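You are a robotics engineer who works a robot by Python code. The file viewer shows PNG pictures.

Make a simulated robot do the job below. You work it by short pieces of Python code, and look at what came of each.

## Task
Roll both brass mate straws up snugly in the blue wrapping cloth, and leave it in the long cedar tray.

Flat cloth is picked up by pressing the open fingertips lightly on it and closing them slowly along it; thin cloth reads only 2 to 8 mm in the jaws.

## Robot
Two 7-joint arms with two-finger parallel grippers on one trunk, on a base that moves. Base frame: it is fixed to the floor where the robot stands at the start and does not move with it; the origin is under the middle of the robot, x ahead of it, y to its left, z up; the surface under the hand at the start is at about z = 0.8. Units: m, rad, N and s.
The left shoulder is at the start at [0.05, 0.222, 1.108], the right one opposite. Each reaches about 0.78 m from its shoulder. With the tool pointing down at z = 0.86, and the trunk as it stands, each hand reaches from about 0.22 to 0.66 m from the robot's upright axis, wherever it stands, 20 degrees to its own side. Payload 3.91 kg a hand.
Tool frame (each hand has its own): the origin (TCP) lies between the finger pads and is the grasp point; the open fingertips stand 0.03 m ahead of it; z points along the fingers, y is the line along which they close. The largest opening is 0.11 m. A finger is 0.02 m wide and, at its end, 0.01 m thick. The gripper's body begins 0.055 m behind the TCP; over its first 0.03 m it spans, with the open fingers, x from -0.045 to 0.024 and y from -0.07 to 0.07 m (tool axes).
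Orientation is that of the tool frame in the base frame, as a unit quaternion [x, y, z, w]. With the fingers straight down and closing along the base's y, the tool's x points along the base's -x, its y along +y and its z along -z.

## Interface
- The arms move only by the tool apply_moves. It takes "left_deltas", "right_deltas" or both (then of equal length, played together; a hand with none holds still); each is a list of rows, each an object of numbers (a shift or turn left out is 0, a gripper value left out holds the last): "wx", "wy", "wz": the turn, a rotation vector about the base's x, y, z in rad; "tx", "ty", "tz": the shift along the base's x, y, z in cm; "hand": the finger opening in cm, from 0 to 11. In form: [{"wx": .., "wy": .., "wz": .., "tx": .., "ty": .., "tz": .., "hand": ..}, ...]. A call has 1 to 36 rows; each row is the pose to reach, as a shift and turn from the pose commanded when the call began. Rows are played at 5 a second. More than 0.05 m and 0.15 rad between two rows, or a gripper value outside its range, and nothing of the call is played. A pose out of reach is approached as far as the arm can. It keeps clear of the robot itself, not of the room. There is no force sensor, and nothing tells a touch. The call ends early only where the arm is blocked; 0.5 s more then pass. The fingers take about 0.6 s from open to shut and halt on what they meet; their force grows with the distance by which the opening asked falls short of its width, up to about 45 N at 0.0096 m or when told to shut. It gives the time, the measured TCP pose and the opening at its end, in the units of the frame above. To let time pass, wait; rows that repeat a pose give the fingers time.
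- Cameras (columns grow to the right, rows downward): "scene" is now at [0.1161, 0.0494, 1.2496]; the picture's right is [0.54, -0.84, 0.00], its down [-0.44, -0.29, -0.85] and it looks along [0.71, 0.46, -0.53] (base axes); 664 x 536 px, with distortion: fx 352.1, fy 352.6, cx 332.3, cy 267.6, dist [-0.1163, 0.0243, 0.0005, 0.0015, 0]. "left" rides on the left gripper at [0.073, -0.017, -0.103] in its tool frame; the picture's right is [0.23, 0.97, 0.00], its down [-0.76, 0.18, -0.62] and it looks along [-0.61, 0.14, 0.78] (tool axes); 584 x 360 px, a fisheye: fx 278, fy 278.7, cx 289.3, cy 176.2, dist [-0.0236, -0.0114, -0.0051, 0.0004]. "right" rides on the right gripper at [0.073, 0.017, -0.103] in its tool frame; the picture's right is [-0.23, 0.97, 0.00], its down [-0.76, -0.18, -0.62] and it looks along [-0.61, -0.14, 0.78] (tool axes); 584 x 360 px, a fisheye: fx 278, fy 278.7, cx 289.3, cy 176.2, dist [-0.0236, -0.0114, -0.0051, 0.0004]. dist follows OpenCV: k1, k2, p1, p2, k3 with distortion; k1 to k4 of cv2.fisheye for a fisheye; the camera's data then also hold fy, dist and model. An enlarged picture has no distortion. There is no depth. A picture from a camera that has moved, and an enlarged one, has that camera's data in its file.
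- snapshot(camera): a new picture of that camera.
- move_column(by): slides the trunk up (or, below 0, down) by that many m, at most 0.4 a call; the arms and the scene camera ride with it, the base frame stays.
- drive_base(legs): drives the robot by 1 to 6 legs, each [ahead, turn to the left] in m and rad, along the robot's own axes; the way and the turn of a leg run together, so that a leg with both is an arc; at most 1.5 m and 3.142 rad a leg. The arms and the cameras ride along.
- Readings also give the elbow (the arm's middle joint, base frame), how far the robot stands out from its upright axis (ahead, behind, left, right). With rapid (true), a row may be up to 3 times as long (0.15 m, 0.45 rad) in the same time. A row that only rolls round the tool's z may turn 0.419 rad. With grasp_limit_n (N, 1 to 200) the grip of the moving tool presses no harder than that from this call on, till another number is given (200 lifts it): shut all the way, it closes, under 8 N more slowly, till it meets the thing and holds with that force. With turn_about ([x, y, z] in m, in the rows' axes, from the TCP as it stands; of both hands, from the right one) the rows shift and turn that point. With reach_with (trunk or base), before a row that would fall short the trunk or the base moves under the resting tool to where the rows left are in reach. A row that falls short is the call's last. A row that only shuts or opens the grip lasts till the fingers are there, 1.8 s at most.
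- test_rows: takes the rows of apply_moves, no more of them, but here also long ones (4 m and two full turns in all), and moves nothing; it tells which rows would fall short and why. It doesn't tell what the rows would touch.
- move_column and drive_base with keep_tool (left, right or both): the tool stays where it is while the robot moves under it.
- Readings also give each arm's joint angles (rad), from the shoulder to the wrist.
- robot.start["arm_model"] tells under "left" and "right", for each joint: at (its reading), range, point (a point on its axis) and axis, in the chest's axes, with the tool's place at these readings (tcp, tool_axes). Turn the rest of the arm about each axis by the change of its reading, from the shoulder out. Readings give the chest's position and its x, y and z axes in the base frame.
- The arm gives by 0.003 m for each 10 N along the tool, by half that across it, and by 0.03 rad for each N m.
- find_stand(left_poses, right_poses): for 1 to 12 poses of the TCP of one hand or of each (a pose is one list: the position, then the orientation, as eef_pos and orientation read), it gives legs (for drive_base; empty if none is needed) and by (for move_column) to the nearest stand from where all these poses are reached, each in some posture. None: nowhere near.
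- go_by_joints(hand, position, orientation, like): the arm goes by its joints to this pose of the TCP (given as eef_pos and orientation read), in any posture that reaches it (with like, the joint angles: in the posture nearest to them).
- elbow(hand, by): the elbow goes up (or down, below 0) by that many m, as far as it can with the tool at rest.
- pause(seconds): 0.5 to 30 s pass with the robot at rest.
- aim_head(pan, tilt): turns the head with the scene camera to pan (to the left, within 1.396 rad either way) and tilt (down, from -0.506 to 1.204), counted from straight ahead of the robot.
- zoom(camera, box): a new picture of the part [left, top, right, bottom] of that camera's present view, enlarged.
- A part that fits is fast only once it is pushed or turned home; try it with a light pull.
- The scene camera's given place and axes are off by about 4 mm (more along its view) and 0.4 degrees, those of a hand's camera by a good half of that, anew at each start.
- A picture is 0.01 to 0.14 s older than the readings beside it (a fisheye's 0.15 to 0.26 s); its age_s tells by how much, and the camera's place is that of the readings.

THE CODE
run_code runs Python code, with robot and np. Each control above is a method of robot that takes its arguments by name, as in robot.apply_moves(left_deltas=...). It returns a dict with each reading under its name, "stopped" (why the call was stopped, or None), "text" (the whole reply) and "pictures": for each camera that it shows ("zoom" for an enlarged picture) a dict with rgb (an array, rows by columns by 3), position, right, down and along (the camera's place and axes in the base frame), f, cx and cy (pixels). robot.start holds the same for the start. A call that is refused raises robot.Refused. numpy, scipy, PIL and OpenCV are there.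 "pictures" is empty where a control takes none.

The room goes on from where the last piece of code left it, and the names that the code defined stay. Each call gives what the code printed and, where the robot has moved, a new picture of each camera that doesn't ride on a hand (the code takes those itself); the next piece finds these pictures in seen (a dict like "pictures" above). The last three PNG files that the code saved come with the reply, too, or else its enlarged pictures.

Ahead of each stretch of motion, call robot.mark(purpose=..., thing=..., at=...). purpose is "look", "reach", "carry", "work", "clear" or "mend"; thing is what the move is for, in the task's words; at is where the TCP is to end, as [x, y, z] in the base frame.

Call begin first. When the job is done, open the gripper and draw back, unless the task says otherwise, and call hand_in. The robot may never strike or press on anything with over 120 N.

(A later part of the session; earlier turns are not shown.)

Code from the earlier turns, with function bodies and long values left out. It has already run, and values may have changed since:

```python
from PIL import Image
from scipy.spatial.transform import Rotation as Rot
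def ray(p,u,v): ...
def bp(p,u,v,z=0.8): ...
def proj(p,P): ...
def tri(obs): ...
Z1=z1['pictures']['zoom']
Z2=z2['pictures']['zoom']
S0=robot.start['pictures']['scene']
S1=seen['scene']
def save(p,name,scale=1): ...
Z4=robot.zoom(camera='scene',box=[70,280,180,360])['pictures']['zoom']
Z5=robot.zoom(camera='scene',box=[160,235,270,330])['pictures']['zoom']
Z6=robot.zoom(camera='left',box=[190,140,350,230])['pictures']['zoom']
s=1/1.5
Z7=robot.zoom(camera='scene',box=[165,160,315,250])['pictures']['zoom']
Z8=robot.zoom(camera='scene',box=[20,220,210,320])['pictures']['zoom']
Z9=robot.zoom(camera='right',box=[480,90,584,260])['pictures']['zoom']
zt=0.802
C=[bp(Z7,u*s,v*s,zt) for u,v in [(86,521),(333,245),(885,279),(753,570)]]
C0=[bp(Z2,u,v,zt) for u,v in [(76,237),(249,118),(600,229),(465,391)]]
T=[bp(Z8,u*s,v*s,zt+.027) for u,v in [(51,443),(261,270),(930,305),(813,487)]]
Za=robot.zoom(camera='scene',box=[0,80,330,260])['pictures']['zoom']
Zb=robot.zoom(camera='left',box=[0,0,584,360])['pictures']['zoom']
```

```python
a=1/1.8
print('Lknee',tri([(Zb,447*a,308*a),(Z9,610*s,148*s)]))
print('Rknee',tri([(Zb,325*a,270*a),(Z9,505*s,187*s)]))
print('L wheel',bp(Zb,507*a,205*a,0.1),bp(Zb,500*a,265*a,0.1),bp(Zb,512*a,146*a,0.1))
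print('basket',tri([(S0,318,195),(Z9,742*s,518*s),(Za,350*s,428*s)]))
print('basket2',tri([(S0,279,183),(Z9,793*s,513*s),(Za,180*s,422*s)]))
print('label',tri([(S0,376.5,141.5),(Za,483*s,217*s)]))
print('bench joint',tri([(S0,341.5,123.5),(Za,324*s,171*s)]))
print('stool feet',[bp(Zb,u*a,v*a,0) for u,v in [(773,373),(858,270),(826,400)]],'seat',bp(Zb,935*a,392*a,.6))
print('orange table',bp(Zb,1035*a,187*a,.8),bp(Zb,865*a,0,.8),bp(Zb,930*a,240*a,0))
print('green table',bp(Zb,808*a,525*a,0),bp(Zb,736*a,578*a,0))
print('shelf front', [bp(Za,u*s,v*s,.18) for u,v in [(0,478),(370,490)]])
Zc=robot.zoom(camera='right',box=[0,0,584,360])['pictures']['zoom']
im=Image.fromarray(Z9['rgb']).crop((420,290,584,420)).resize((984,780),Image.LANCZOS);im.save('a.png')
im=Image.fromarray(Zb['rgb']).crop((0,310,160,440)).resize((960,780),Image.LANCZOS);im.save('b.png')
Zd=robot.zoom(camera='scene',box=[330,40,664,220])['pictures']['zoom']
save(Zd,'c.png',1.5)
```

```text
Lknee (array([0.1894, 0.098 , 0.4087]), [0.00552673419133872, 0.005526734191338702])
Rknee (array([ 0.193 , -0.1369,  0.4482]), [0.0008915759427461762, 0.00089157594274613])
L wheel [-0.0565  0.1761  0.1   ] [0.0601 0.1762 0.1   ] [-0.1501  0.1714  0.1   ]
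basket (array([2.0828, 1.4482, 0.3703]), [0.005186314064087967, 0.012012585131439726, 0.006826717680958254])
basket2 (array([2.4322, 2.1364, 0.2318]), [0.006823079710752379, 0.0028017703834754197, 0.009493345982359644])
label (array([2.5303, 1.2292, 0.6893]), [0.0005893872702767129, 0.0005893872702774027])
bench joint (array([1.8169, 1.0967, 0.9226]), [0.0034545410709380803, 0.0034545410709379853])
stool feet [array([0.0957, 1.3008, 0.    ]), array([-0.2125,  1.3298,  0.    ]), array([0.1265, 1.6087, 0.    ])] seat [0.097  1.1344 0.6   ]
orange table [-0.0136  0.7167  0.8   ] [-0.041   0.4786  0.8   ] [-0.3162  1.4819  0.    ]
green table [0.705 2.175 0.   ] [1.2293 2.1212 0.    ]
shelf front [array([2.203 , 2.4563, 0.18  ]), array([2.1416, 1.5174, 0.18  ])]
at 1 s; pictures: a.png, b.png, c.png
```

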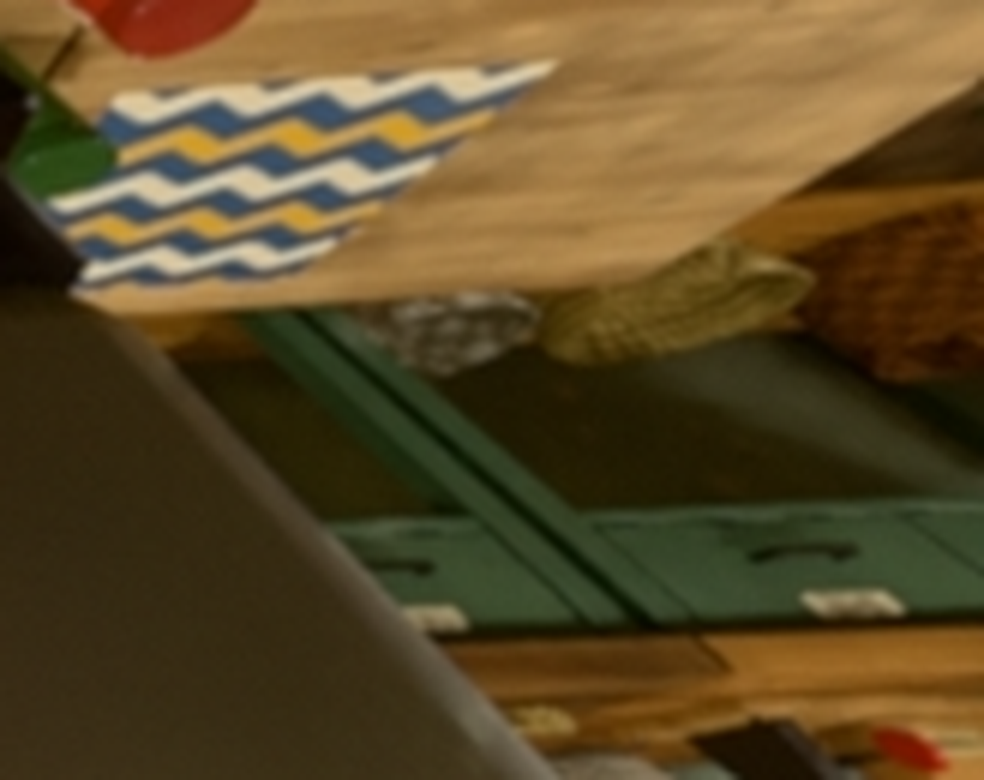

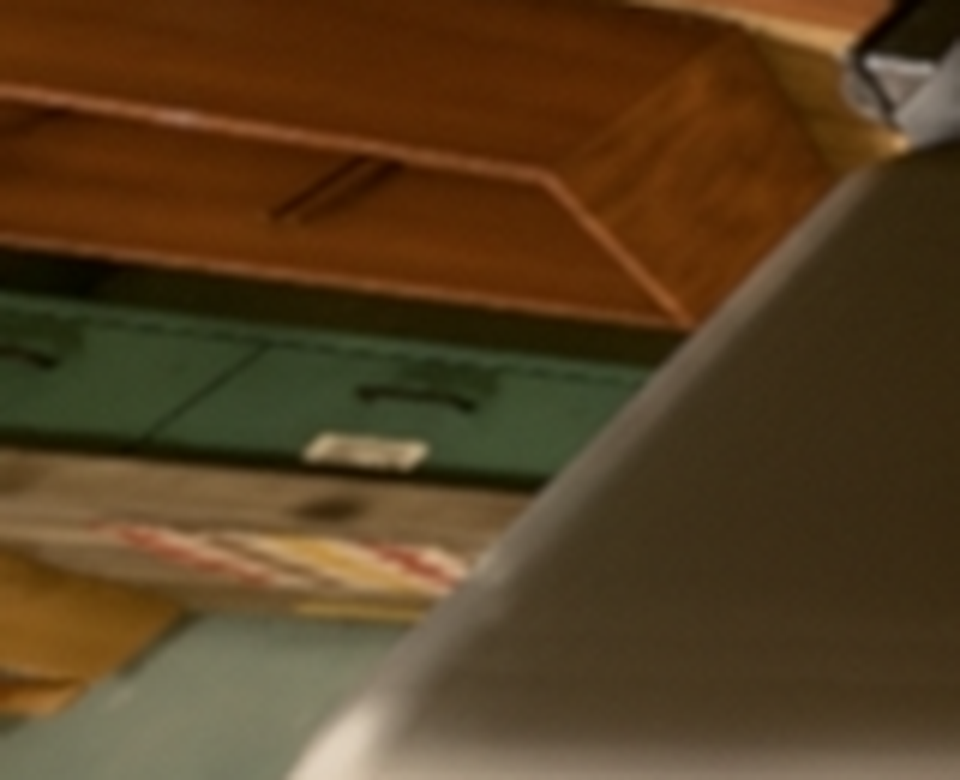

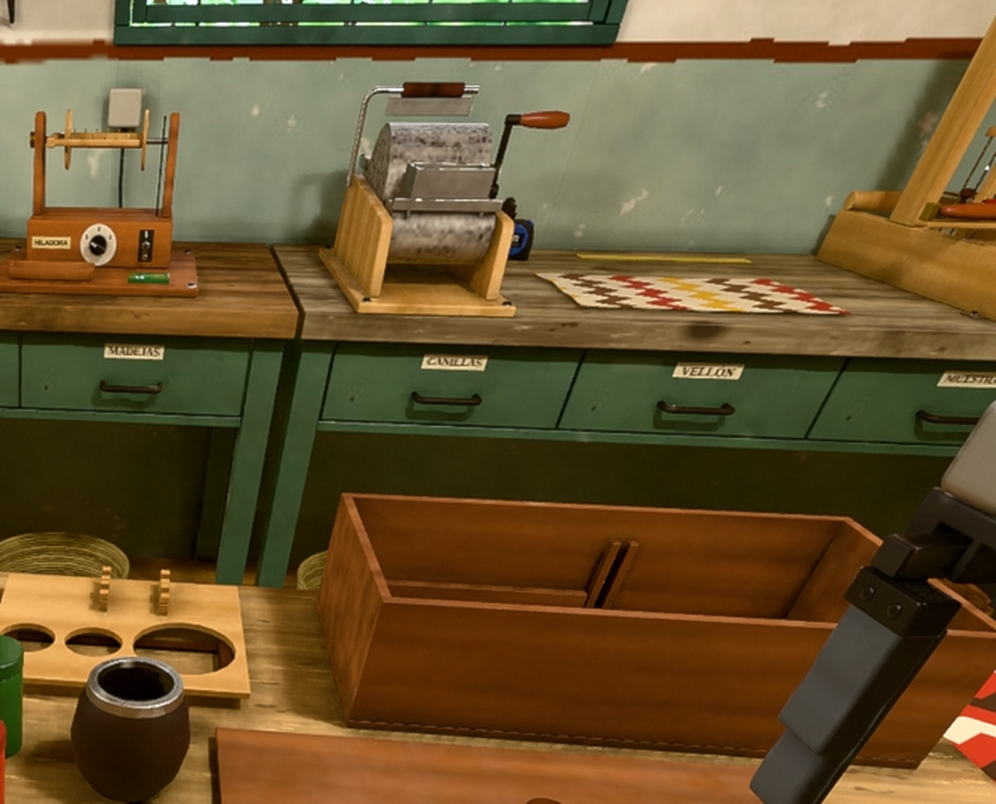

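```python
print('joint',tri([(Za,324*s,171*s),(Z9,420+728/6,290+672/6),(S0,341.5,123.5)]))
print('label TINTES',tri([(Za,222*s,208*s),(Z9,420+852/6,290+603/6)]))
print('label OVILLOS',tri([(Za,483*s,217*s),(Z9,420+430/6,290+618/6)]))
print('label VELLON',tri([(Zd,707*s,371*s),(Zb,367/6,310+452/6)]))
print('label CANILLAS',tri([(Zd,454*s,362*s),(Zb,367/6,310+452/6)]))
print('orange table', [bp(Zb,1035*a,187*a,z) for z in (.75,.8,.9,.4,0.)])
import inspect
print([m for m in dir(robot) if not m.startswith('_')])
def qdown(az):
    # tool pointing down, tool x at azimuth az
    x=np.array([np.cos(az),np.sin(az),0]);z=np.array([0,0,-1.]);y=np.cross(z,x)
    return Rot.from_matrix(np.stack([x,y,z],1))
A1=np.array([.5165,.433]);B1=np.array([.467,.270]);A2=np.array([.509,.219]);B2=np.array([.678,.187])
print(np.degrees(np.arctan2(*(A1-B1)[::-1])),np.degrees(np.arctan2(*(A2-B2)[::-1])))
r=robot.find_stand(left_poses=[[.492,.351,.83]+list(qdown(np.radians(253)).as_quat())],right_poses=[[.594,.203,.83]+list(qdown(np.radians(169)).as_quat())])
print(r['text'])
```

```text
joint (array([1.9814, 1.2023, 0.8825]), [0.005969669294608443, 0.01770392731706262, 0.012510283726434762])
label TINTES (array([2.0588, 1.4794, 0.8002]), [0.011199477538122435, 0.011199477538122461])
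label OVILLOS (array([1.949 , 0.9341, 0.811 ]), [0.009916475775383043, 0.00991647577538304])
label VELLON (array([ 1.8248, -1.2074,  0.786 ]), [0.0008585612307603262, 0.0008585612307605939])
label CANILLAS (array([ 0.8905, -0.3479,  1.0226]), [0.016843359244912367, 0.01684335924491253])
orange table [array([-0.0416,  0.7753,  0.75  ]), array([-0.0136,  0.7167,  0.8   ]), array([0.0423, 0.5997, 0.9   ]), array([-0.2374,  1.1851,  0.4   ]), array([-0.4612,  1.6534,  0.    ])]
['Refused', 'start']
73.10746176944873 169.27803094060903
legs: [[0.0, 1.25], [0.2372, 0.0], [0.0, -0.988]]
by: 0.0
at 1 s; pictures: scene
```

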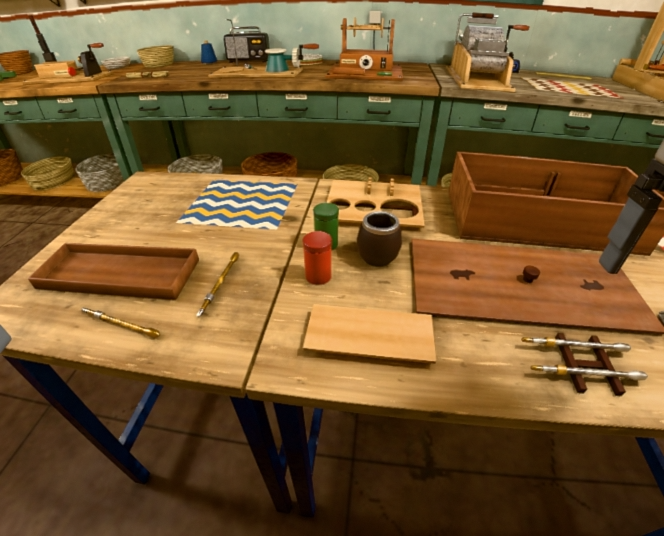

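```python
AM=robot.start['arm_model']
def fk(hand,q,chest=None,axes=None):
    m=AM[hand];R=np.eye(3);t=np.zeros(3);pts=[]
    for i in range(7):
        p=np.array(m['point'][i]);ax=np.array(m['axis'][i]);ax=ax/np.linalg.norm(ax)
        pts.append(R@p+t)
        Ri=Rot.from_rotvec(ax*(q[i]-m['at'][i])).as_matrix()
        t=t+R@(p-Ri@p);R=R@Ri
    return R@np.array(m['tcp'])+t,R@np.array(m['tool_axes']).T,np.array(pts)
state={'last':robot.start}
cmd={}
def sync(r,hands=('left','right')):
    state['last']=r
    for h in hands: cmd[h]=[np.array(r[h+'_eef_pos'],float),Rot.from_quat(r[h+'_orientation']),r[h+'_opening']*100]
sync(robot.start)
cmd['left'][2]=cmd['right'][2]=11
def rows_from(hand,poses):
    p0,R0_,_=cmd[hand];rows=[]
    for p,R,g in poses:
        w=(R*R0_.inv()).as_rotvec();d=(np.array(p)-p0)*100
        row=dict(tx=float(d[0]),ty=float(d[1]),tz=float(d[2]),wx=float(w[0]),wy=float(w[1]),wz=float(w[2]))
        if g is not None: row['hand']=float(min(11,max(0,g)))
        rows.append(row)
    return rows
def brief(r):
    for h in ('left','right'):
        p=np.array(r[h+'_eef_pos']);e=(Rot.from_quat(r[h+'_orientation'])*cmd[h][1].inv()).as_rotvec()
        print(h,p,'err mm',np.round((p-cmd[h][0])*1000,1),'rot',np.round(e,3),'open',r[h+'_opening'],'q',r[h+'_joint angles'])
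    print('t',r['t'],'stopped',r['stopped'],'base',r['robot x, y, heading'],'chest',r['chest position'])
def play(left=None,right=None,test=False,**kw):
    args={}
    if left is not None: args['left_deltas']=rows_from('left',left)
    if right is not None: args['right_deltas']=rows_from('right',right)
    if test:
        r=robot.test_rows(**args);print(r['text']);return r
    r=robot.apply_moves(**args,**kw);state['last']=r
    for h,P in (('left',left),('right',right)):
        if P is not None:
            gs=[g for _,_,g in P if g is not None]
            cmd[h]=[np.array(P[-1][0],float),P[-1][1],gs[-1] if gs else cmd[h][2]]
    brief(r)
    if r['stopped']: print(r['text'])
    return r
def ease(n):
    t=np.arange(1,n+1)/n
    return 0.5*t+0.5*(3*t**2-2*t**3)
def seg(a,b,n,e=True,rv=None):
    (p0,R0_,g0),(p1,R1,g1)=a,b
    w=(R1*R0_.inv()).as_rotvec() if rv is None else np.array(rv)
    ts=ease(n) if e else np.arange(1,n+1)/n
    return [(np.array(p0)+(np.array(p1)-np.array(p0))*t,Rot.from_rotvec(w*t)*R0_,None if g1 is None else g0+(g1-g0)*t) for t in ts]
P=seg(cmd['left'],([.492,.351,.93],qdown(np.radians(73)),4.5),32,e=False,rv=[0,0,np.radians(253)])
play(left=P,test=True)
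print(fk('left',robot.start['left_joint angles']))
```

```text
left hand would fall short: row 23, 24, 25, 26, 27, 28, 29, 30, 31, 32 (row 23: joint 7 at its end (1 is at the shoulder); short by 0.004 m and 2.635 rad; another posture of the arm reaches the last pose; with reach_with the robot looks for a place from which the rows are in reach)
(array([ 0.2665,  0.3031, -0.0438]), array([[-1.    , -0.0019,  0.0001],
       [-0.0019,  1.    , -0.0015],
       [-0.0001, -0.0015, -1.    ]]), array([[0.05  , 0.1578, 0.    ],
       [0.05  , 0.2222, 0.    ],
       [0.0456, 0.3051, 0.033 ],
       [0.0532, 0.496 , 0.1183],
       [0.1292, 0.4427, 0.1347],
       [0.2665, 0.3034, 0.1462],
       [0.2665, 0.3033, 0.0912]]))
at 1 s; pictures: scene
```

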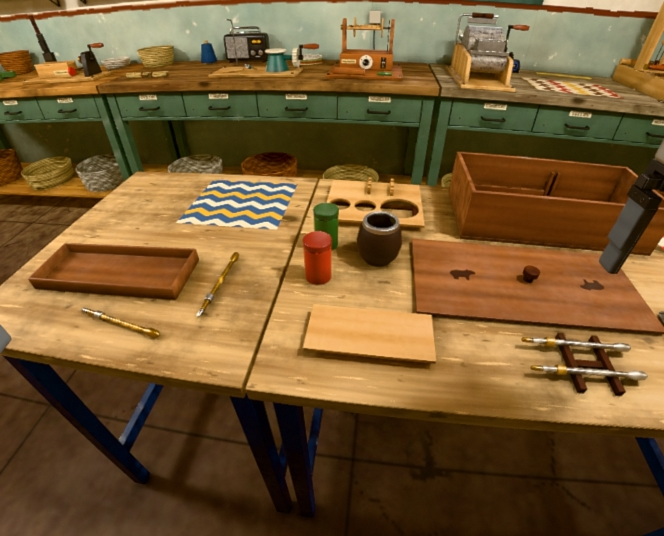

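```python
def rows_from(hand,poses):
    p0,R0_,_=cmd[hand];rows=[];prev=np.zeros(3)
    for p,R,g in poses:
        w=(R*R0_.inv()).as_rotvec();d=(np.array(p)-p0)*100
        n=np.linalg.norm(w)
        if n>1e-6:
            alt=w-2*np.pi*w/n
            if np.linalg.norm(alt-prev)<np.linalg.norm(w-prev): w=alt
        prev=w
        row=dict(tx=float(d[0]),ty=float(d[1]),tz=float(d[2]),wx=float(w[0]),wy=float(w[1]),wz=float(w[2]))
        if g is not None: row['hand']=float(min(11,max(0,g)))
        rows.append(row)
    return rows
play(left=P,test=True)
from scipy.optimize import least_squares
def ik(hand,p,R,q0,wreg=0.02,elbow_z=None):
    lo,hi=np.array(AM[hand]['range']).T
    def f(q):
        t,M,pts=fk(hand,q)
        r=list((t-p)*10)+list(Rot.from_matrix(M@R.as_matrix().T).as_rotvec()*2)+list(wreg*(q-q0))
        if elbow_z is not None: r.append((pts[3][2]-elbow_z)*2)
        return r
    so=least_squares(f,np.clip(q0,lo+1e-3,hi-1e-3),bounds=(lo,hi))
    t,M,pts=fk(hand,so.x)
    return so.x,np.linalg.norm(t-p),np.linalg.norm(Rot.from_matrix(M@R.as_matrix().T).as_rotvec()),pts[3]
qL=np.array(robot.start['left_joint angles']);q0=qL.copy();q0[6]=2.2
for x in (.28,.35,.45,.55):
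  for tilt in (-40,0,40):
    R=Rot.from_rotvec([0,np.radians(tilt),0])*qdown(np.pi/2)
    q,e1,e2,el=ik('left',np.array([x,.065,.83-1.1075]),R,q0)
    print(x,tilt,np.round(q,2),round(e1,4),round(e2,3),el)
```

```text
every row is in reach
0.28 -40 [-1.15  2.4   0.87  2.43 -2.01  0.88  3.  ] 0.0786 0.568 [0.265  0.4121 0.0817]
0.28 0 [-1.15  2.57  0.85  2.28 -1.47  0.82  3.  ] 0.0446 0.201 [0.2908 0.3718 0.0927]
0.28 40 [-1.15  2.57  0.78  2.09 -0.79  0.96  2.56] 0.0632 0.254 [0.2908 0.3726 0.0916]
0.35 -40 [-1.15  2.57  0.87  2.2  -1.92  0.84  3.  ] 0.061 0.491 [0.2908 0.3715 0.0931]
0.35 0 [-1.15  2.57  0.86  2.16 -1.52  0.83  3.  ] 0.0469 0.165 [0.2908 0.3717 0.0929]
0.35 40 [-1.15  2.57  0.79  1.93 -0.76  1.03  2.45] 0.0756 0.316 [0.2908 0.3724 0.0918]
0.45 -40 [-1.15  2.57  0.83  2.02 -1.98  0.72  3.  ] 0.0629 0.354 [0.2908 0.3719 0.0925]
0.45 0 [-1.15  2.57  0.84  1.93 -1.4   0.78  2.76] 0.0664 0.226 [0.2908 0.3718 0.0927]
0.45 40 [-1.15  2.57  0.8   1.73 -0.74  1.06  2.33] 0.1034 0.44 [0.2908 0.3723 0.092 ]
0.55 -40 [-1.15  2.57  0.79  1.86 -2.03  0.58  3.  ] 0.0874 0.272 [0.2908 0.3724 0.0918]
0.55 0 [-1.15  2.57  0.83  1.74 -1.3   0.72  2.54] 0.1017 0.325 [0.2908 0.372  0.0924]
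0.55 40 [-1.15  2.57  0.81  1.58 -0.74  1.03  2.24] 0.141 0.59 [0.2908 0.3722 0.0921]
at 1 s; pictures: scene
```

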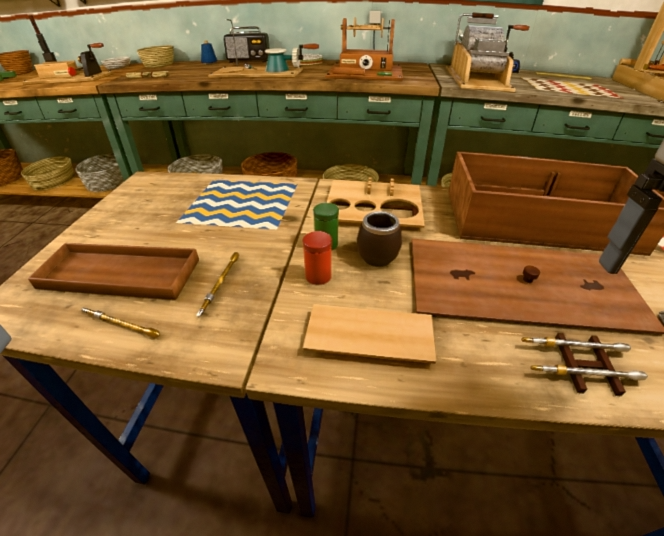

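```python
qR=np.array(robot.start['right_joint angles']);q0=qR.copy();q0[6]=2.2
for chest in (1.1075,1.05):
 for x in (.28,.35,.45,.55):
  for tilt in (-40,0,40):
    R=Rot.from_rotvec([0,np.radians(tilt),0])*qdown(np.pi/2)
    q,e1,e2,el=ik('left',np.array([x,.065,.83-chest]),R,q0)
    print(x,tilt,np.round(q,2),round(e1,4),round(e2,3),el)
print(ik('left',np.array([.492,.351,.93-1.1075]),qdown(np.radians(73)),q0))
print(ik('left',np.array([.492,.351,.83-1.1075]),qdown(np.radians(73)),q0))
```

```text
0.28 -40 [ 0.7   0.48 -1.36  2.47 -2.86  1.98  3.  ] 0.0177 0.173 [ 0.2288  0.3421 -0.2064]
0.28 0 [ 0.7   0.43 -1.08  2.24 -2.21  2.01  3.  ] 0.0043 0.03 [ 0.2351  0.3306 -0.2072]
0.28 40 [ 1.28  0.46 -1.65  1.74 -1.2   1.61  2.85] 0.0 0.0 [ 0.3138  0.3352 -0.0814]
0.35 -40 [ 0.8   0.51 -1.37  2.31 -2.86  1.82  3.  ] 0.0071 0.078 [ 0.2461  0.3501 -0.1847]
0.35 0 [ 1.09  0.49 -1.35  2.   -1.97  1.72  3.  ] 0.0 0.0 [ 0.2921  0.3456 -0.1229]
0.35 40 [ 1.29  0.36 -1.61  1.42 -1.19  1.73  2.66] 0.0 0.0 [ 0.3248  0.3075 -0.0786]
0.45 -40 [ 0.99  0.51 -1.43  2.02 -2.78  1.56  3.  ] 0.0 0.0 [ 0.2777  0.349  -0.145 ]
0.45 0 [ 1.37  0.41 -1.59  1.59 -1.76  1.47  2.76] 0.0 0.0 [ 0.325   0.3233 -0.0558]
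0.45 40 [ 1.32  0.08 -1.55  0.73 -1.3   1.93  2.28] 0.0001 0.0 [ 0.3387  0.2252 -0.0749]
0.55 -40 [ 1.26  0.43 -1.6   1.63 -2.56  1.25  2.97] 0.0 0.0 [ 0.3154  0.327  -0.0868]
0.55 0 [ 1.41  0.2  -1.6   1.01 -1.67  1.44  2.4 ] 0.0 0.0 [ 0.342   0.2611 -0.047 ]
0.55 40 [ 1.38 -0.17 -1.54  0.14 -1.44  1.88  1.92] 0.0381 0.172 [ 0.3346  0.1516 -0.0544]
0.28 -40 [ 0.76  0.46 -1.32  2.51 -2.86  2.01  3.  ] 0.0281 0.114 [ 0.2427  0.3357 -0.1974]
0.28 0 [ 2.48 -0.04 -2.49  2.28 -0.92  0.45  3.  ] 0.0001 0.001 [0.2456 0.1981 0.2239]
0.28 40 [ 1.41  0.47 -1.62  1.81 -1.06  1.64  2.91] 0.0 0.0 [ 0.3201  0.3403 -0.0454]
0.35 -40 [ 0.84  0.44 -1.29  2.4  -2.86  2.    3.  ] 0.0 0.0 [ 0.2608  0.3315 -0.1805]
0.35 0 [ 2.15  0.27 -2.3   2.04 -1.21  0.88  3.  ] 0.0001 0.001 [0.3005 0.2864 0.1486]
0.35 40 [ 1.41  0.38 -1.59  1.5  -1.08  1.78  2.73] 0.0 0.0 [ 0.3298  0.3146 -0.0462]
0.45 -40 [ 1.13  0.51 -1.38  2.09 -2.63  1.66  3.  ] 0.0 0.0 [ 0.2951  0.3493 -0.1128]
0.45 0 [ 1.48  0.43 -1.56  1.63 -1.65  1.56  2.78] 0.0 0.0 [ 0.3283  0.3267 -0.0239]
0.45 40 [ 1.41  0.13 -1.53  0.85 -1.22  2.    2.38] 0.0001 0.0 [ 0.3441  0.24   -0.0467]
0.55 -40 [ 1.37  0.45 -1.56  1.7  -2.44  1.33  2.94] 0.0 0.0 [ 0.3216  0.3327 -0.0546]
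0.55 0 [ 1.51  0.22 -1.57  1.06 -1.62  1.53  2.42] 0.0 0.0 [ 0.3443  0.2673 -0.0177]
0.55 40 [ 1.47 -0.17 -1.52  0.14 -1.43  1.99  1.94] 0.0343 0.148 [ 0.3382  0.1509 -0.0282]
(array([ 1.5726,  1.0061, -1.5325,  1.4739, -1.5737,  1.6105,  1.7421]), np.float64(1.801893463366852e-05), np.float64(6.55435032013417e-05), array([0.2261, 0.4629, 0.0011]))
(array([ 1.395 ,  0.9792, -1.6003,  1.4289, -1.6441,  1.3836,  1.7323]), np.float64(2.092515017485668e-05), np.float64(6.393395288297406e-05), array([ 0.2296,  0.4581, -0.0324]))
at 1 s; pictures: none, as the robot has not moved
```

```python
q0=np.array([1.57,1.0,-1.53,1.47,-1.57,1.61,-1.4])
Rg=qdown(np.radians(253))
q,e1,e2,el=ik('left',np.array([.492,.351,.93-1.1075]),Rg,q0);print(q,e1,e2)
robot.mark(purpose='reach',thing='first brass mate straw',at=[.492,.351,.834])
r=robot.go_by_joints(hand='left',position=[.492,.351,.93],orientation=list(map(float,Rg.as_quat())),like=list(map(float,q)))
cmd['left']=[np.array([.492,.351,.93]),Rg,11];state['last']=r
brief(r)
L1=robot.snapshot(camera='left')['pictures']['left']
Zl=robot.zoom(camera='left',box=[200,20,380,200])['pictures']['zoom']
save(L1,'a.png',1.8);save(Zl,'b.png',1.5)
```

```text
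[ 1.5715  1.006  -1.531   1.4737 -1.5743  1.6111 -1.3997] 1.5366221409867862e-07 9.17611803748219e-07
left [0.4908 0.3508 0.9314] err mm [-1.2 -0.2  1.4] rot [0.002 0.001 0.   ] open 0.1098 q [1.539, 1.004, -1.48, 1.475, -1.595, 1.634, -1.398]
right [ 0.3816 -0.3314  1.045 ] err mm [-0.1  0.  -0.1] rot [0. 0. 0.] open 0.1102 q [1.798, 1.225, -1.401, 1.906, -1.363, 1.906, -2.419]
t 4.9 stopped None base [-0.0007, 0.0006, 0.002] chest [0.001, -0.0011, 1.1067]
at 5 s; pictures: scene, a.png, b.png
```

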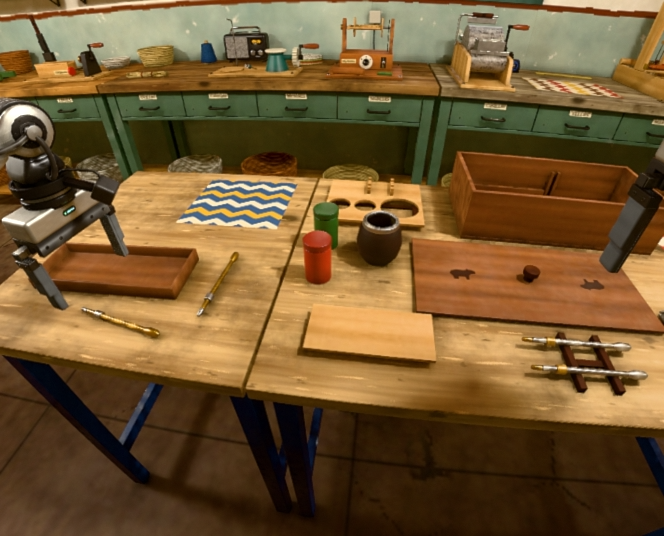

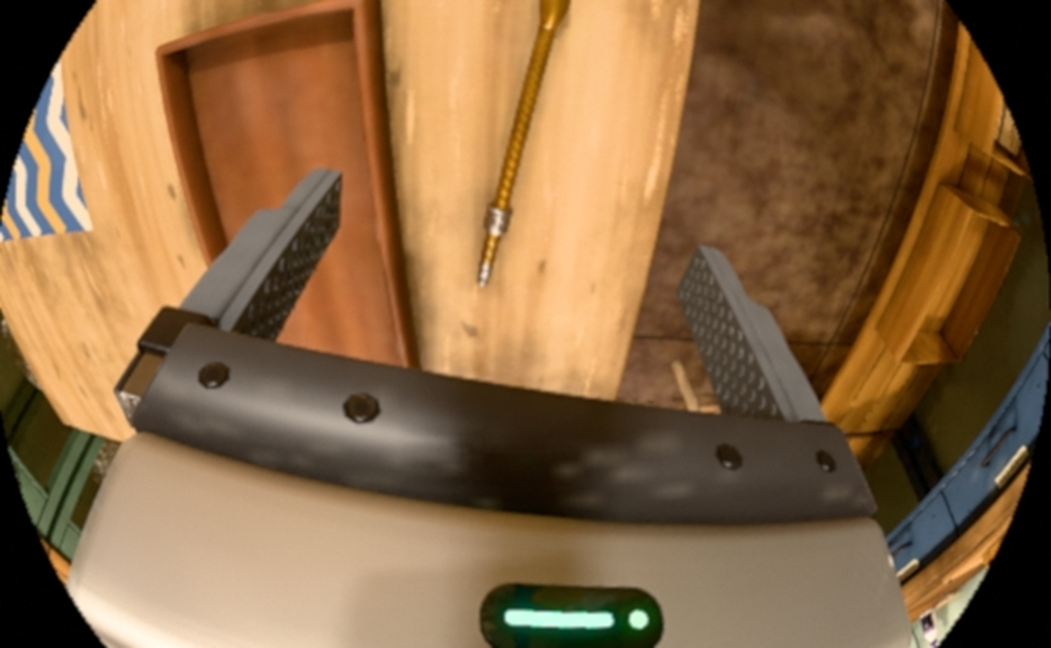

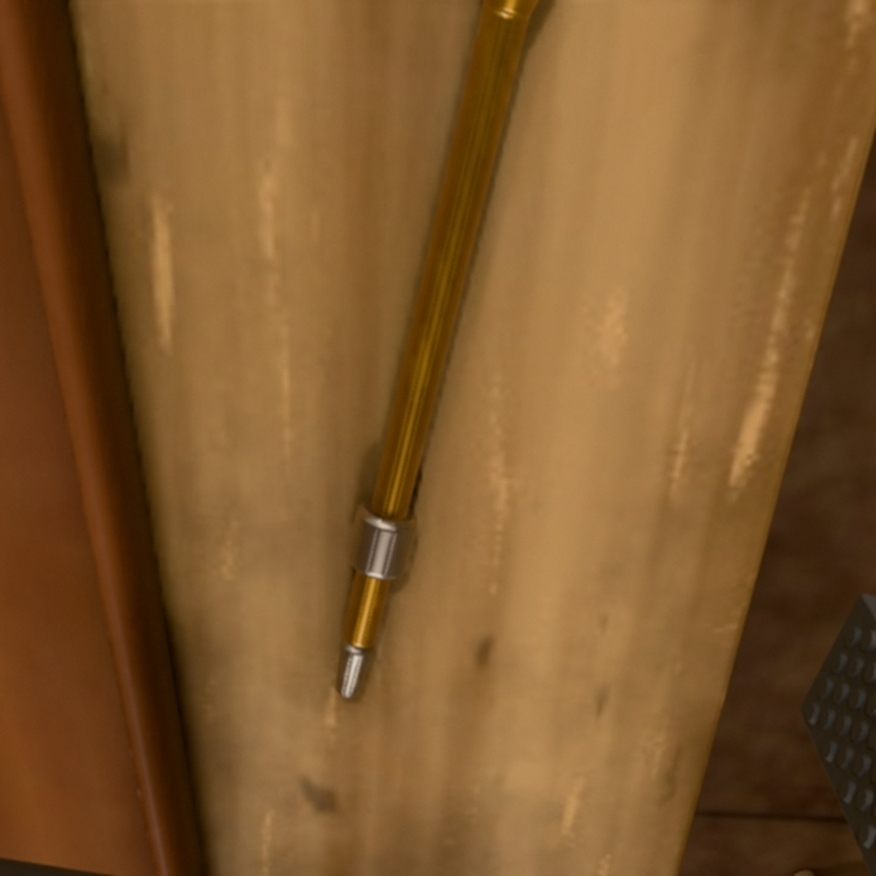

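```python
print('tip',tri([(Zl,347*s,696*s),(Z6,754*s,527*s)]),tri([(Zl,347*s,696*s),(Z4,124*s,311*s)]),tri([(Zl,347*s,696*s),(Z1,158,296)]))
print('collar',tri([(Zl,382*s,545*s),(Z6,652*s,480*s)]),tri([(Zl,382*s,545*s),(Z4,289*s,355*s)]))
print('neck',tri([(Zl,507*s,12*s),(Z6,387*s,362*s)]),tri([(Zl,507*s,12*s),(Z4,683*s,471*s)]))
print('knot',tri([(Zl,484*s,652*s),(Z6,767*s,438*s)]),tri([(Zl,484*s,652*s),(Z4,71*s,456*s)]))
print('knot2',tri([(Zl,319*s,797*s),(Z6,838*s,554*s)]),tri([(Zl,319*s,797*s),(Z8,279*s,578*s)]))
d=np.linalg.norm(np.array([.505,.393,.81])-Zl['position'])
print('collar dia',54*s/Zl['f']*d,'shaft',38*s/Zl['f']*d)
for z in (.808,.81): print(bp(Zl,347*s,696*s,z),bp(Zl,382*s,545*s,z),bp(Zl,507*s,12*s,z))
Zw=robot.zoom(camera='left',box=[0,0,584,360])['pictures']['zoom'];save(Zw,'a.png',1.8)
```

```text
tip (array([0.5189, 0.4348, 0.8047]), [0.00015832967200775039, 0.00015832967200783934]) (array([0.5171, 0.4325, 0.8124]), [0.0025931376610442624, 0.0025931376610442754]) (array([0.5179, 0.4303, 0.812 ]), [0.00034875043397617275, 0.00034875043397596947])
collar (array([0.5064, 0.3946, 0.8039]), [0.00030846682647708276, 0.00030846682647709376]) (array([0.505 , 0.3923, 0.8129]), [0.0019197429135415023, 0.0019197429135413989])
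neck (array([0.476 , 0.2977, 0.8047]), [0.0009977583080933525, 0.000997758308093279]) (array([0.475 , 0.2979, 0.814 ]), [0.0024816553934030776, 0.0024816553934029996])
knot (array([0.4847, 0.429 , 0.7974]), [0.00011531147827458741, 0.00011531147827450027]) (array([0.4839, 0.4267, 0.8059]), [0.0027897340063403136, 0.0027897340063402797])
knot2 (array([0.5309, 0.4715, 0.7982]), [0.0005354457265045205, 0.000535445726504518]) (array([0.5293, 0.4688, 0.806 ]), [0.002503698664324589, 0.0025036986643248663])
collar dia 0.012035995508978126 shaft 0.008469774617429052
[0.5185 0.4326 0.808 ] [0.5062 0.3928 0.808 ] [0.4761 0.2964 0.808 ]
[0.5182 0.4313 0.81  ] [0.506  0.3918 0.81  ] [0.4762 0.2962 0.81  ]
at 5 s; pictures: a.png
```

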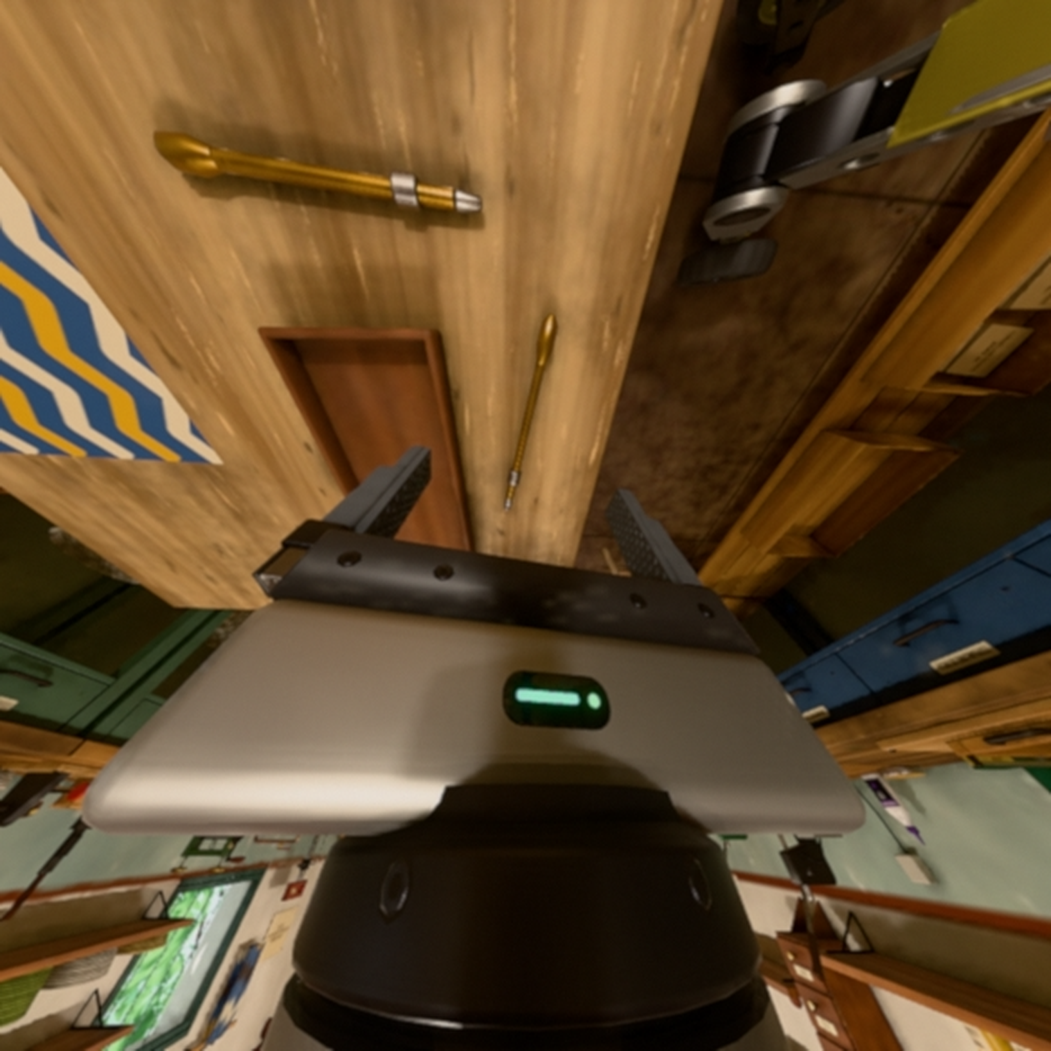

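```python
Rg=qdown(np.radians(252.7))
g=np.array([.4932,.352,.8312])
P=seg(cmd['left'],(g+[0,0,.015],Rg,3.2),5)
P+=seg(P[-1],(g,Rg,3.2),2)
r=play(left=P)
La=robot.zoom(camera='left',box=[220,70,360,210])['pictures']['zoom'];save(La,'a.png',1.3)
```

```text
left [0.4933 0.3527 0.8306] err mm [ 0.1  0.7 -0.6] rot [0.    0.    0.001] open 0.0322 q [1.351, 0.979, -1.529, 1.424, -1.674, 1.414, -1.422]
right [ 0.3818 -0.3314  1.045 ] err mm [ 0.1  0.  -0.1] rot [0. 0. 0.] open 0.1102 q [1.798, 1.227, -1.4, 1.906, -1.363, 1.906, -2.419]
t 6.6 stopped None base [-0.0007, 0.0006, 0.002] chest [0.0012, -0.0011, 1.1067]
at 7 s; pictures: scene, a.png
```

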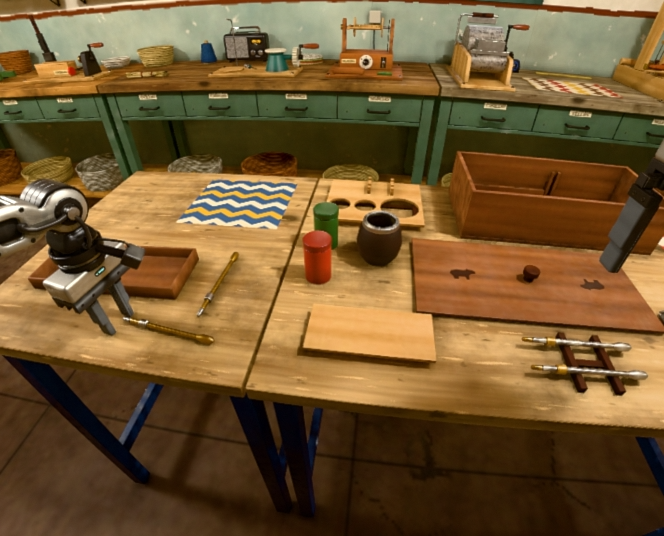

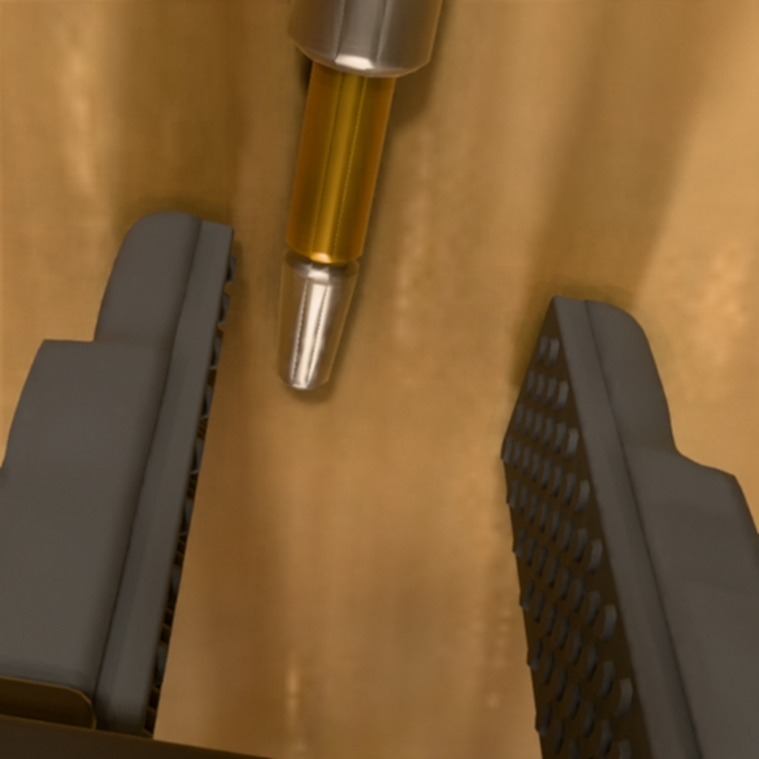

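```python
S2=robot.snapshot(camera='scene')['pictures']['scene']
Zs=robot.zoom(camera='scene',box=[80,270,230,380])['pictures']['zoom'];save(Zs,'a.png',1.5)
Zw=robot.zoom(camera='left',box=[0,0,584,360])['pictures']['zoom'];save(Zw,'b.png',1.8)
d=np.abs(S2['rgb'].astype(int)-S1['rgb'].astype(int)).sum(2)
save(np.clip(d*2,0,255),'c.png',1.3)
```

```text
at 7 s; pictures: a.png, b.png, c.png
```

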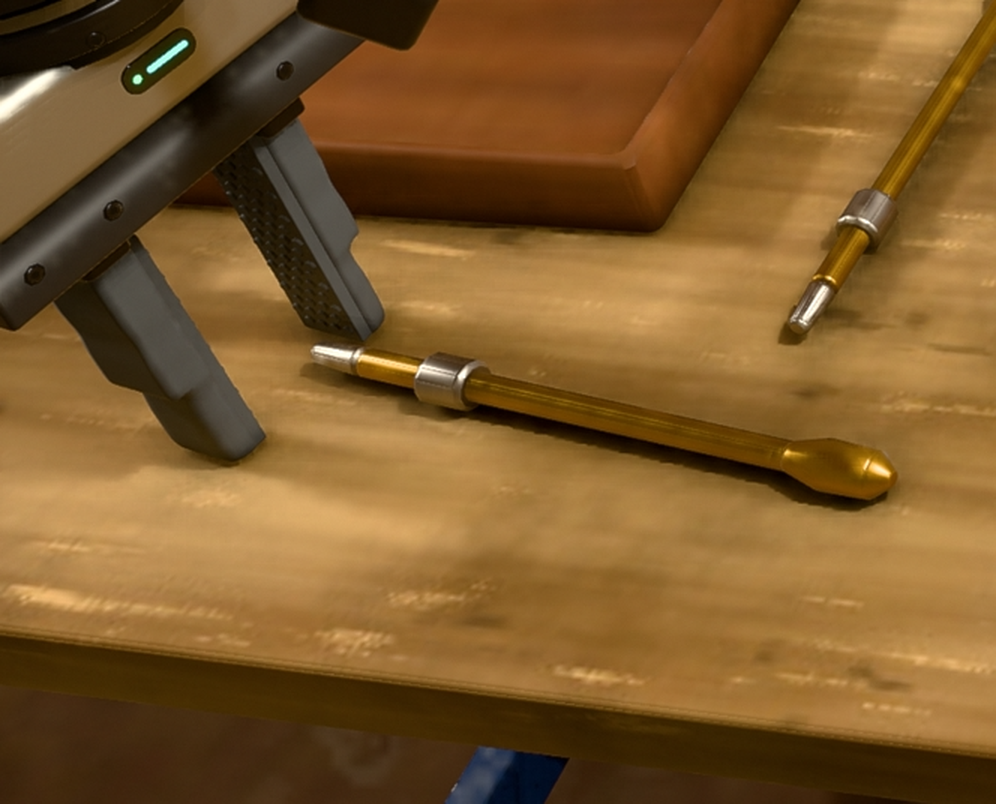

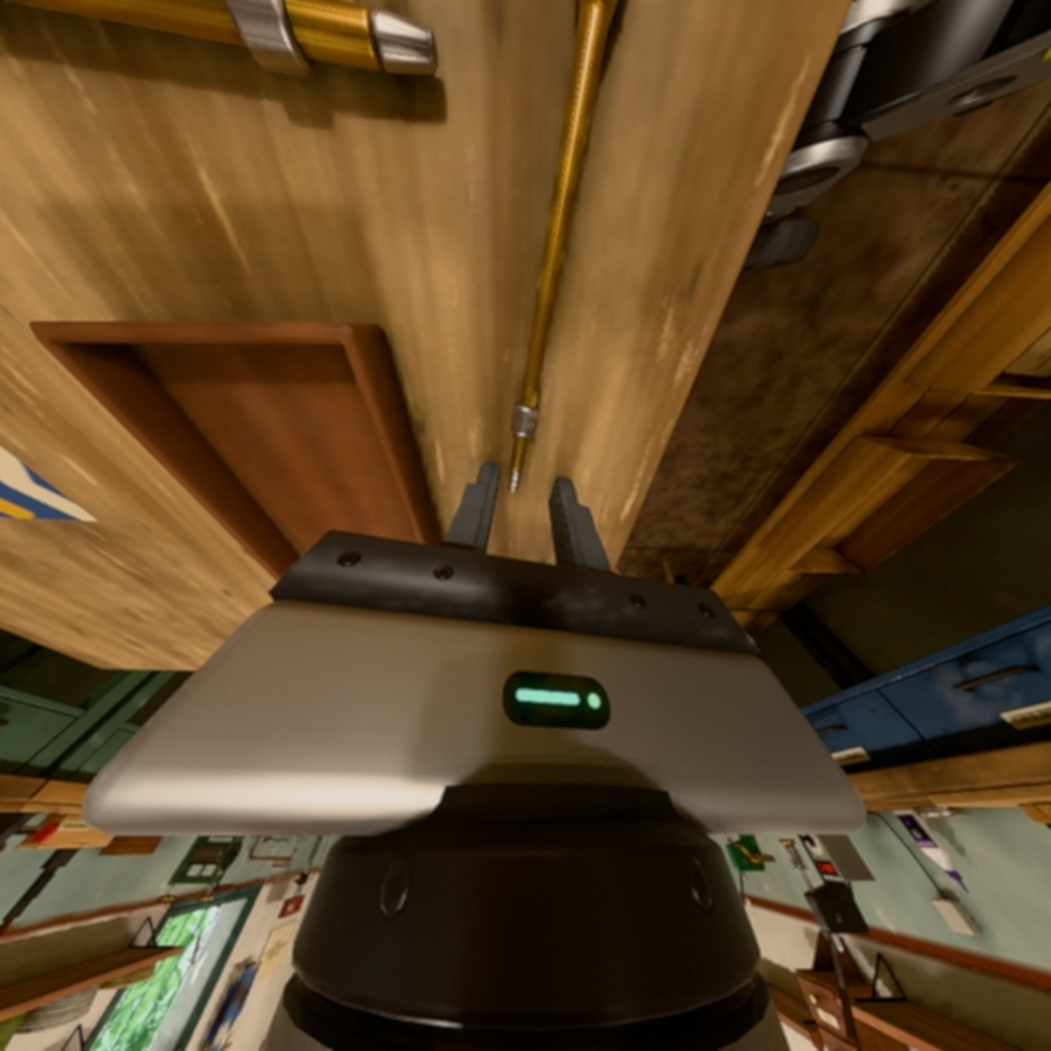

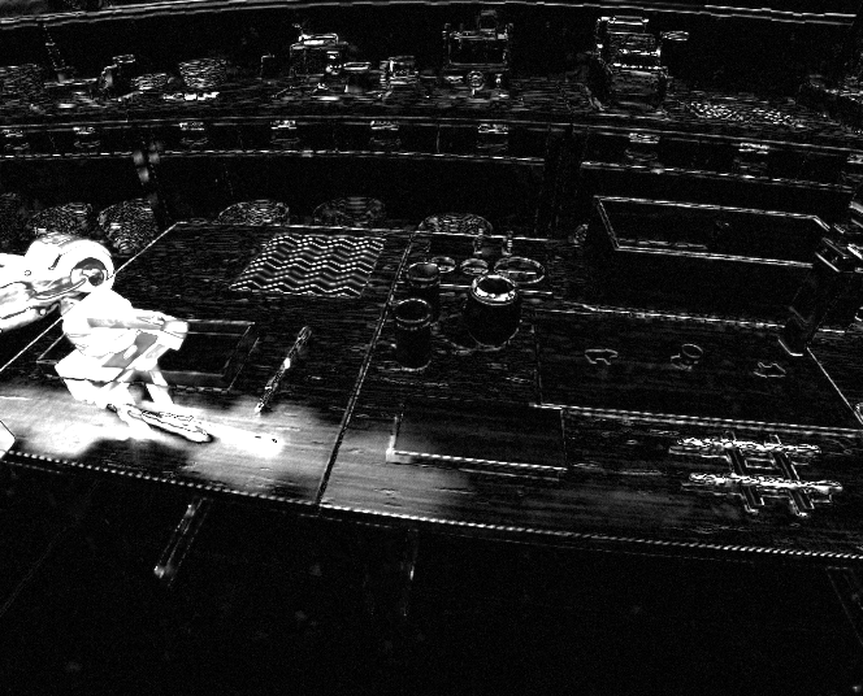

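```python
b=1/1.3
print('tip',tri([(Zs,311*s,353*s),(La,302*b,388*b)]))
for z in (.806,.81):
    print(z,'hand',bp(La,302*b,388*b,z),bp(La,326*b,255*b,z),bp(Zw,525*a,420*a,z),bp(Zw,598*a,5*a,z))
for z in (.811,.813):
    print(z,'scene',bp(Zs,311*s,353*s,z),bp(Zs,452*s,381*s,z),bp(Zs,786*s,456*s,z),bp(Zs,893*s,475*s,z))
# fingertip check
p=np.array(r['left_eef_pos']);M=Rot.from_quat(r['left_orientation']).as_matrix()
for sy in (-1,1):
    for sx in (1,-1):
        X=p+M@np.array([sx*.01,sy*.0161,.03]);print(sx,sy,X,proj(La,X)[0]*1.3,proj(Zs,X)[0]*1.5)
```

```text
tip (array([0.5007, 0.3505, 0.8087]), [0.00020330883999351067, 0.00020330883999343825])
0.806 hand [0.5011 0.3518 0.806 ] [0.4971 0.3369 0.806 ] [0.4905 0.3116 0.806 ] [0.4653 0.2154 0.806 ]
0.81 hand [0.5006 0.3494 0.81  ] [0.4968 0.335  0.81  ] [0.4904 0.3105 0.81  ] [0.466  0.2173 0.81  ]
0.811 scene [0.4987 0.3488 0.811 ] [0.4889 0.3066 0.811 ] [0.464  0.2103 0.811 ] [0.458  0.1813 0.811 ]
0.813 scene [0.497  0.3472 0.813 ] [0.4872 0.3052 0.813 ] [0.4624 0.2093 0.813 ] [0.4564 0.1804 0.813 ]
1 -1 [0.5057 0.3384 0.8006] [245.52   250.8222] [376.2898 358.8559]
-1 -1 [0.5116 0.3575 0.8006] [215.1409 412.9634] [317.132  342.5363]
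1 1 [0.475  0.3479 0.8006] [545.2214 314.906 ] [287.2388 447.6918]
-1 1 [0.4809 0.367  0.8006] [492.8861 467.6203] [226.2926 429.9457]
at 7 s; pictures: none, as the robot has not moved
```

```python
Rg=qdown(np.radians(255.5))
g=np.array([.4795,.268,.8315])
robot.mark(purpose='mend',thing='first brass mate straw',at=list(g))
p0=cmd['left'][0]
P=[(p0+(g-p0)*t+[0,0,h],Rg,3.2) for t,h in [(.1,.012),(.35,.02),(.65,.02),(.9,.013),(1,.004),(1,0)]]
r=play(left=P)
La=robot.snapshot(camera='left')['pictures']['left'];save(La,'a.png',1.6)
```

```text
left [0.4793 0.2691 0.8329] err mm [-0.2  1.1  1.4] rot [ 0.003 -0.     0.004] open 0.0322 q [1.363, 0.88, -1.559, 1.585, -1.709, 1.428, -1.107]
right [ 0.3817 -0.3314  1.0451] err mm [0. 0. 0.] rot [0. 0. 0.] open 0.1102 q [1.794, 1.227, -1.401, 1.908, -1.365, 1.901, -2.419]
t 8.2 stopped None base [-0.0007, 0.0006, 0.002] chest [-0.0006, -0.001, 1.1076]
at 8 s; pictures: scene, a.png
```

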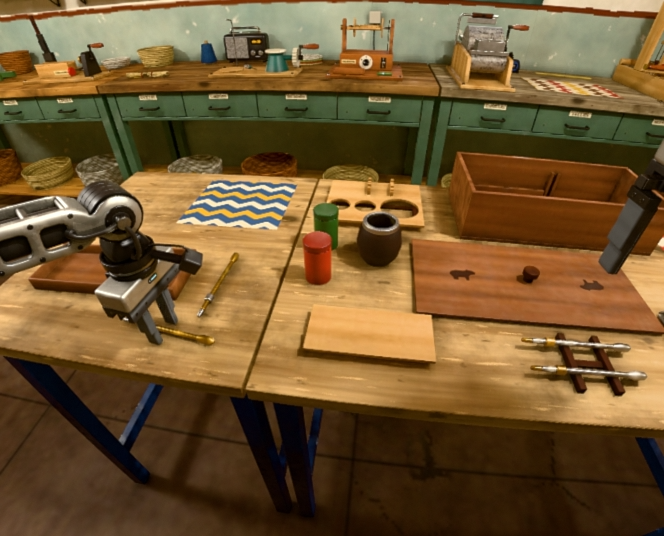

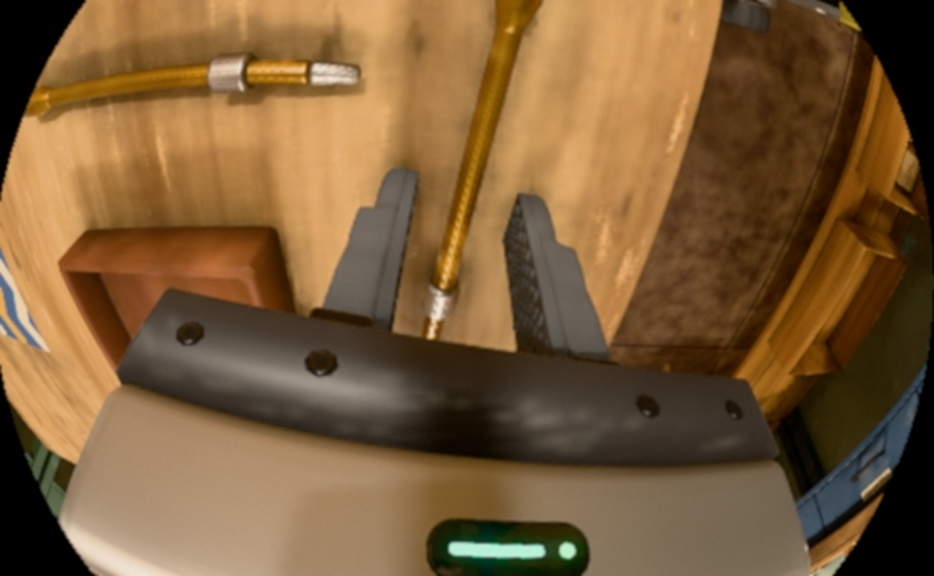

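```python
robot.mark(purpose='reach',thing='first brass mate straw',at=list(g))
r=play(left=[(g,Rg,0)],grasp_limit_n=25)
if 0.005<r['left_opening']<0.013:
    robot.mark(purpose='carry',thing='first brass mate straw',at=[.33,.22,.98])
    P=[(g+[0,0,.012],Rg,0),(g+[-.003,0,.04],Rg,0)]
    P+=seg(P[-1],([.33,.22,.98],qdown(np.radians(270)),0),7)
    r=play(left=P)
    La=robot.snapshot(camera='left')['pictures']['left'];save(La,'a.png',1.6)
```

```text
left [0.4793 0.2691 0.8327] err mm [-0.2  1.1  1.2] rot [ 0.003 -0.     0.004] open 0.0064 q [1.363, 0.88, -1.559, 1.585, -1.71, 1.428, -1.107]
right [ 0.3817 -0.3314  1.0451] err mm [0. 0. 0.] rot [0. 0. 0.] open 0.1102 q [1.794, 1.229, -1.401, 1.908, -1.365, 1.901, -2.419]
t 9.5 stopped None base [-0.0007, 0.0006, 0.002] chest [-0.0006, -0.001, 1.1076]
left [0.3314 0.2204 0.9788] err mm [ 1.4  0.4 -1.2] rot [ 0.003  0.003 -0.004] open 0.0063 q [1.621, 1.082, -1.389, 2.253, -1.408, 1.735, -0.387]
right [ 0.3818 -0.3313  1.0451] err mm [0.1 0.1 0. ] rot [0. 0. 0.] open 0.1102 q [1.796, 1.227, -1.401, 1.908, -1.365, 1.902, -2.419]
t 11.8 stopped None base [-0.0007, 0.0006, 0.002] chest [-0.0006, -0.001, 1.1071]
at 12 s; pictures: scene, a.png
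```

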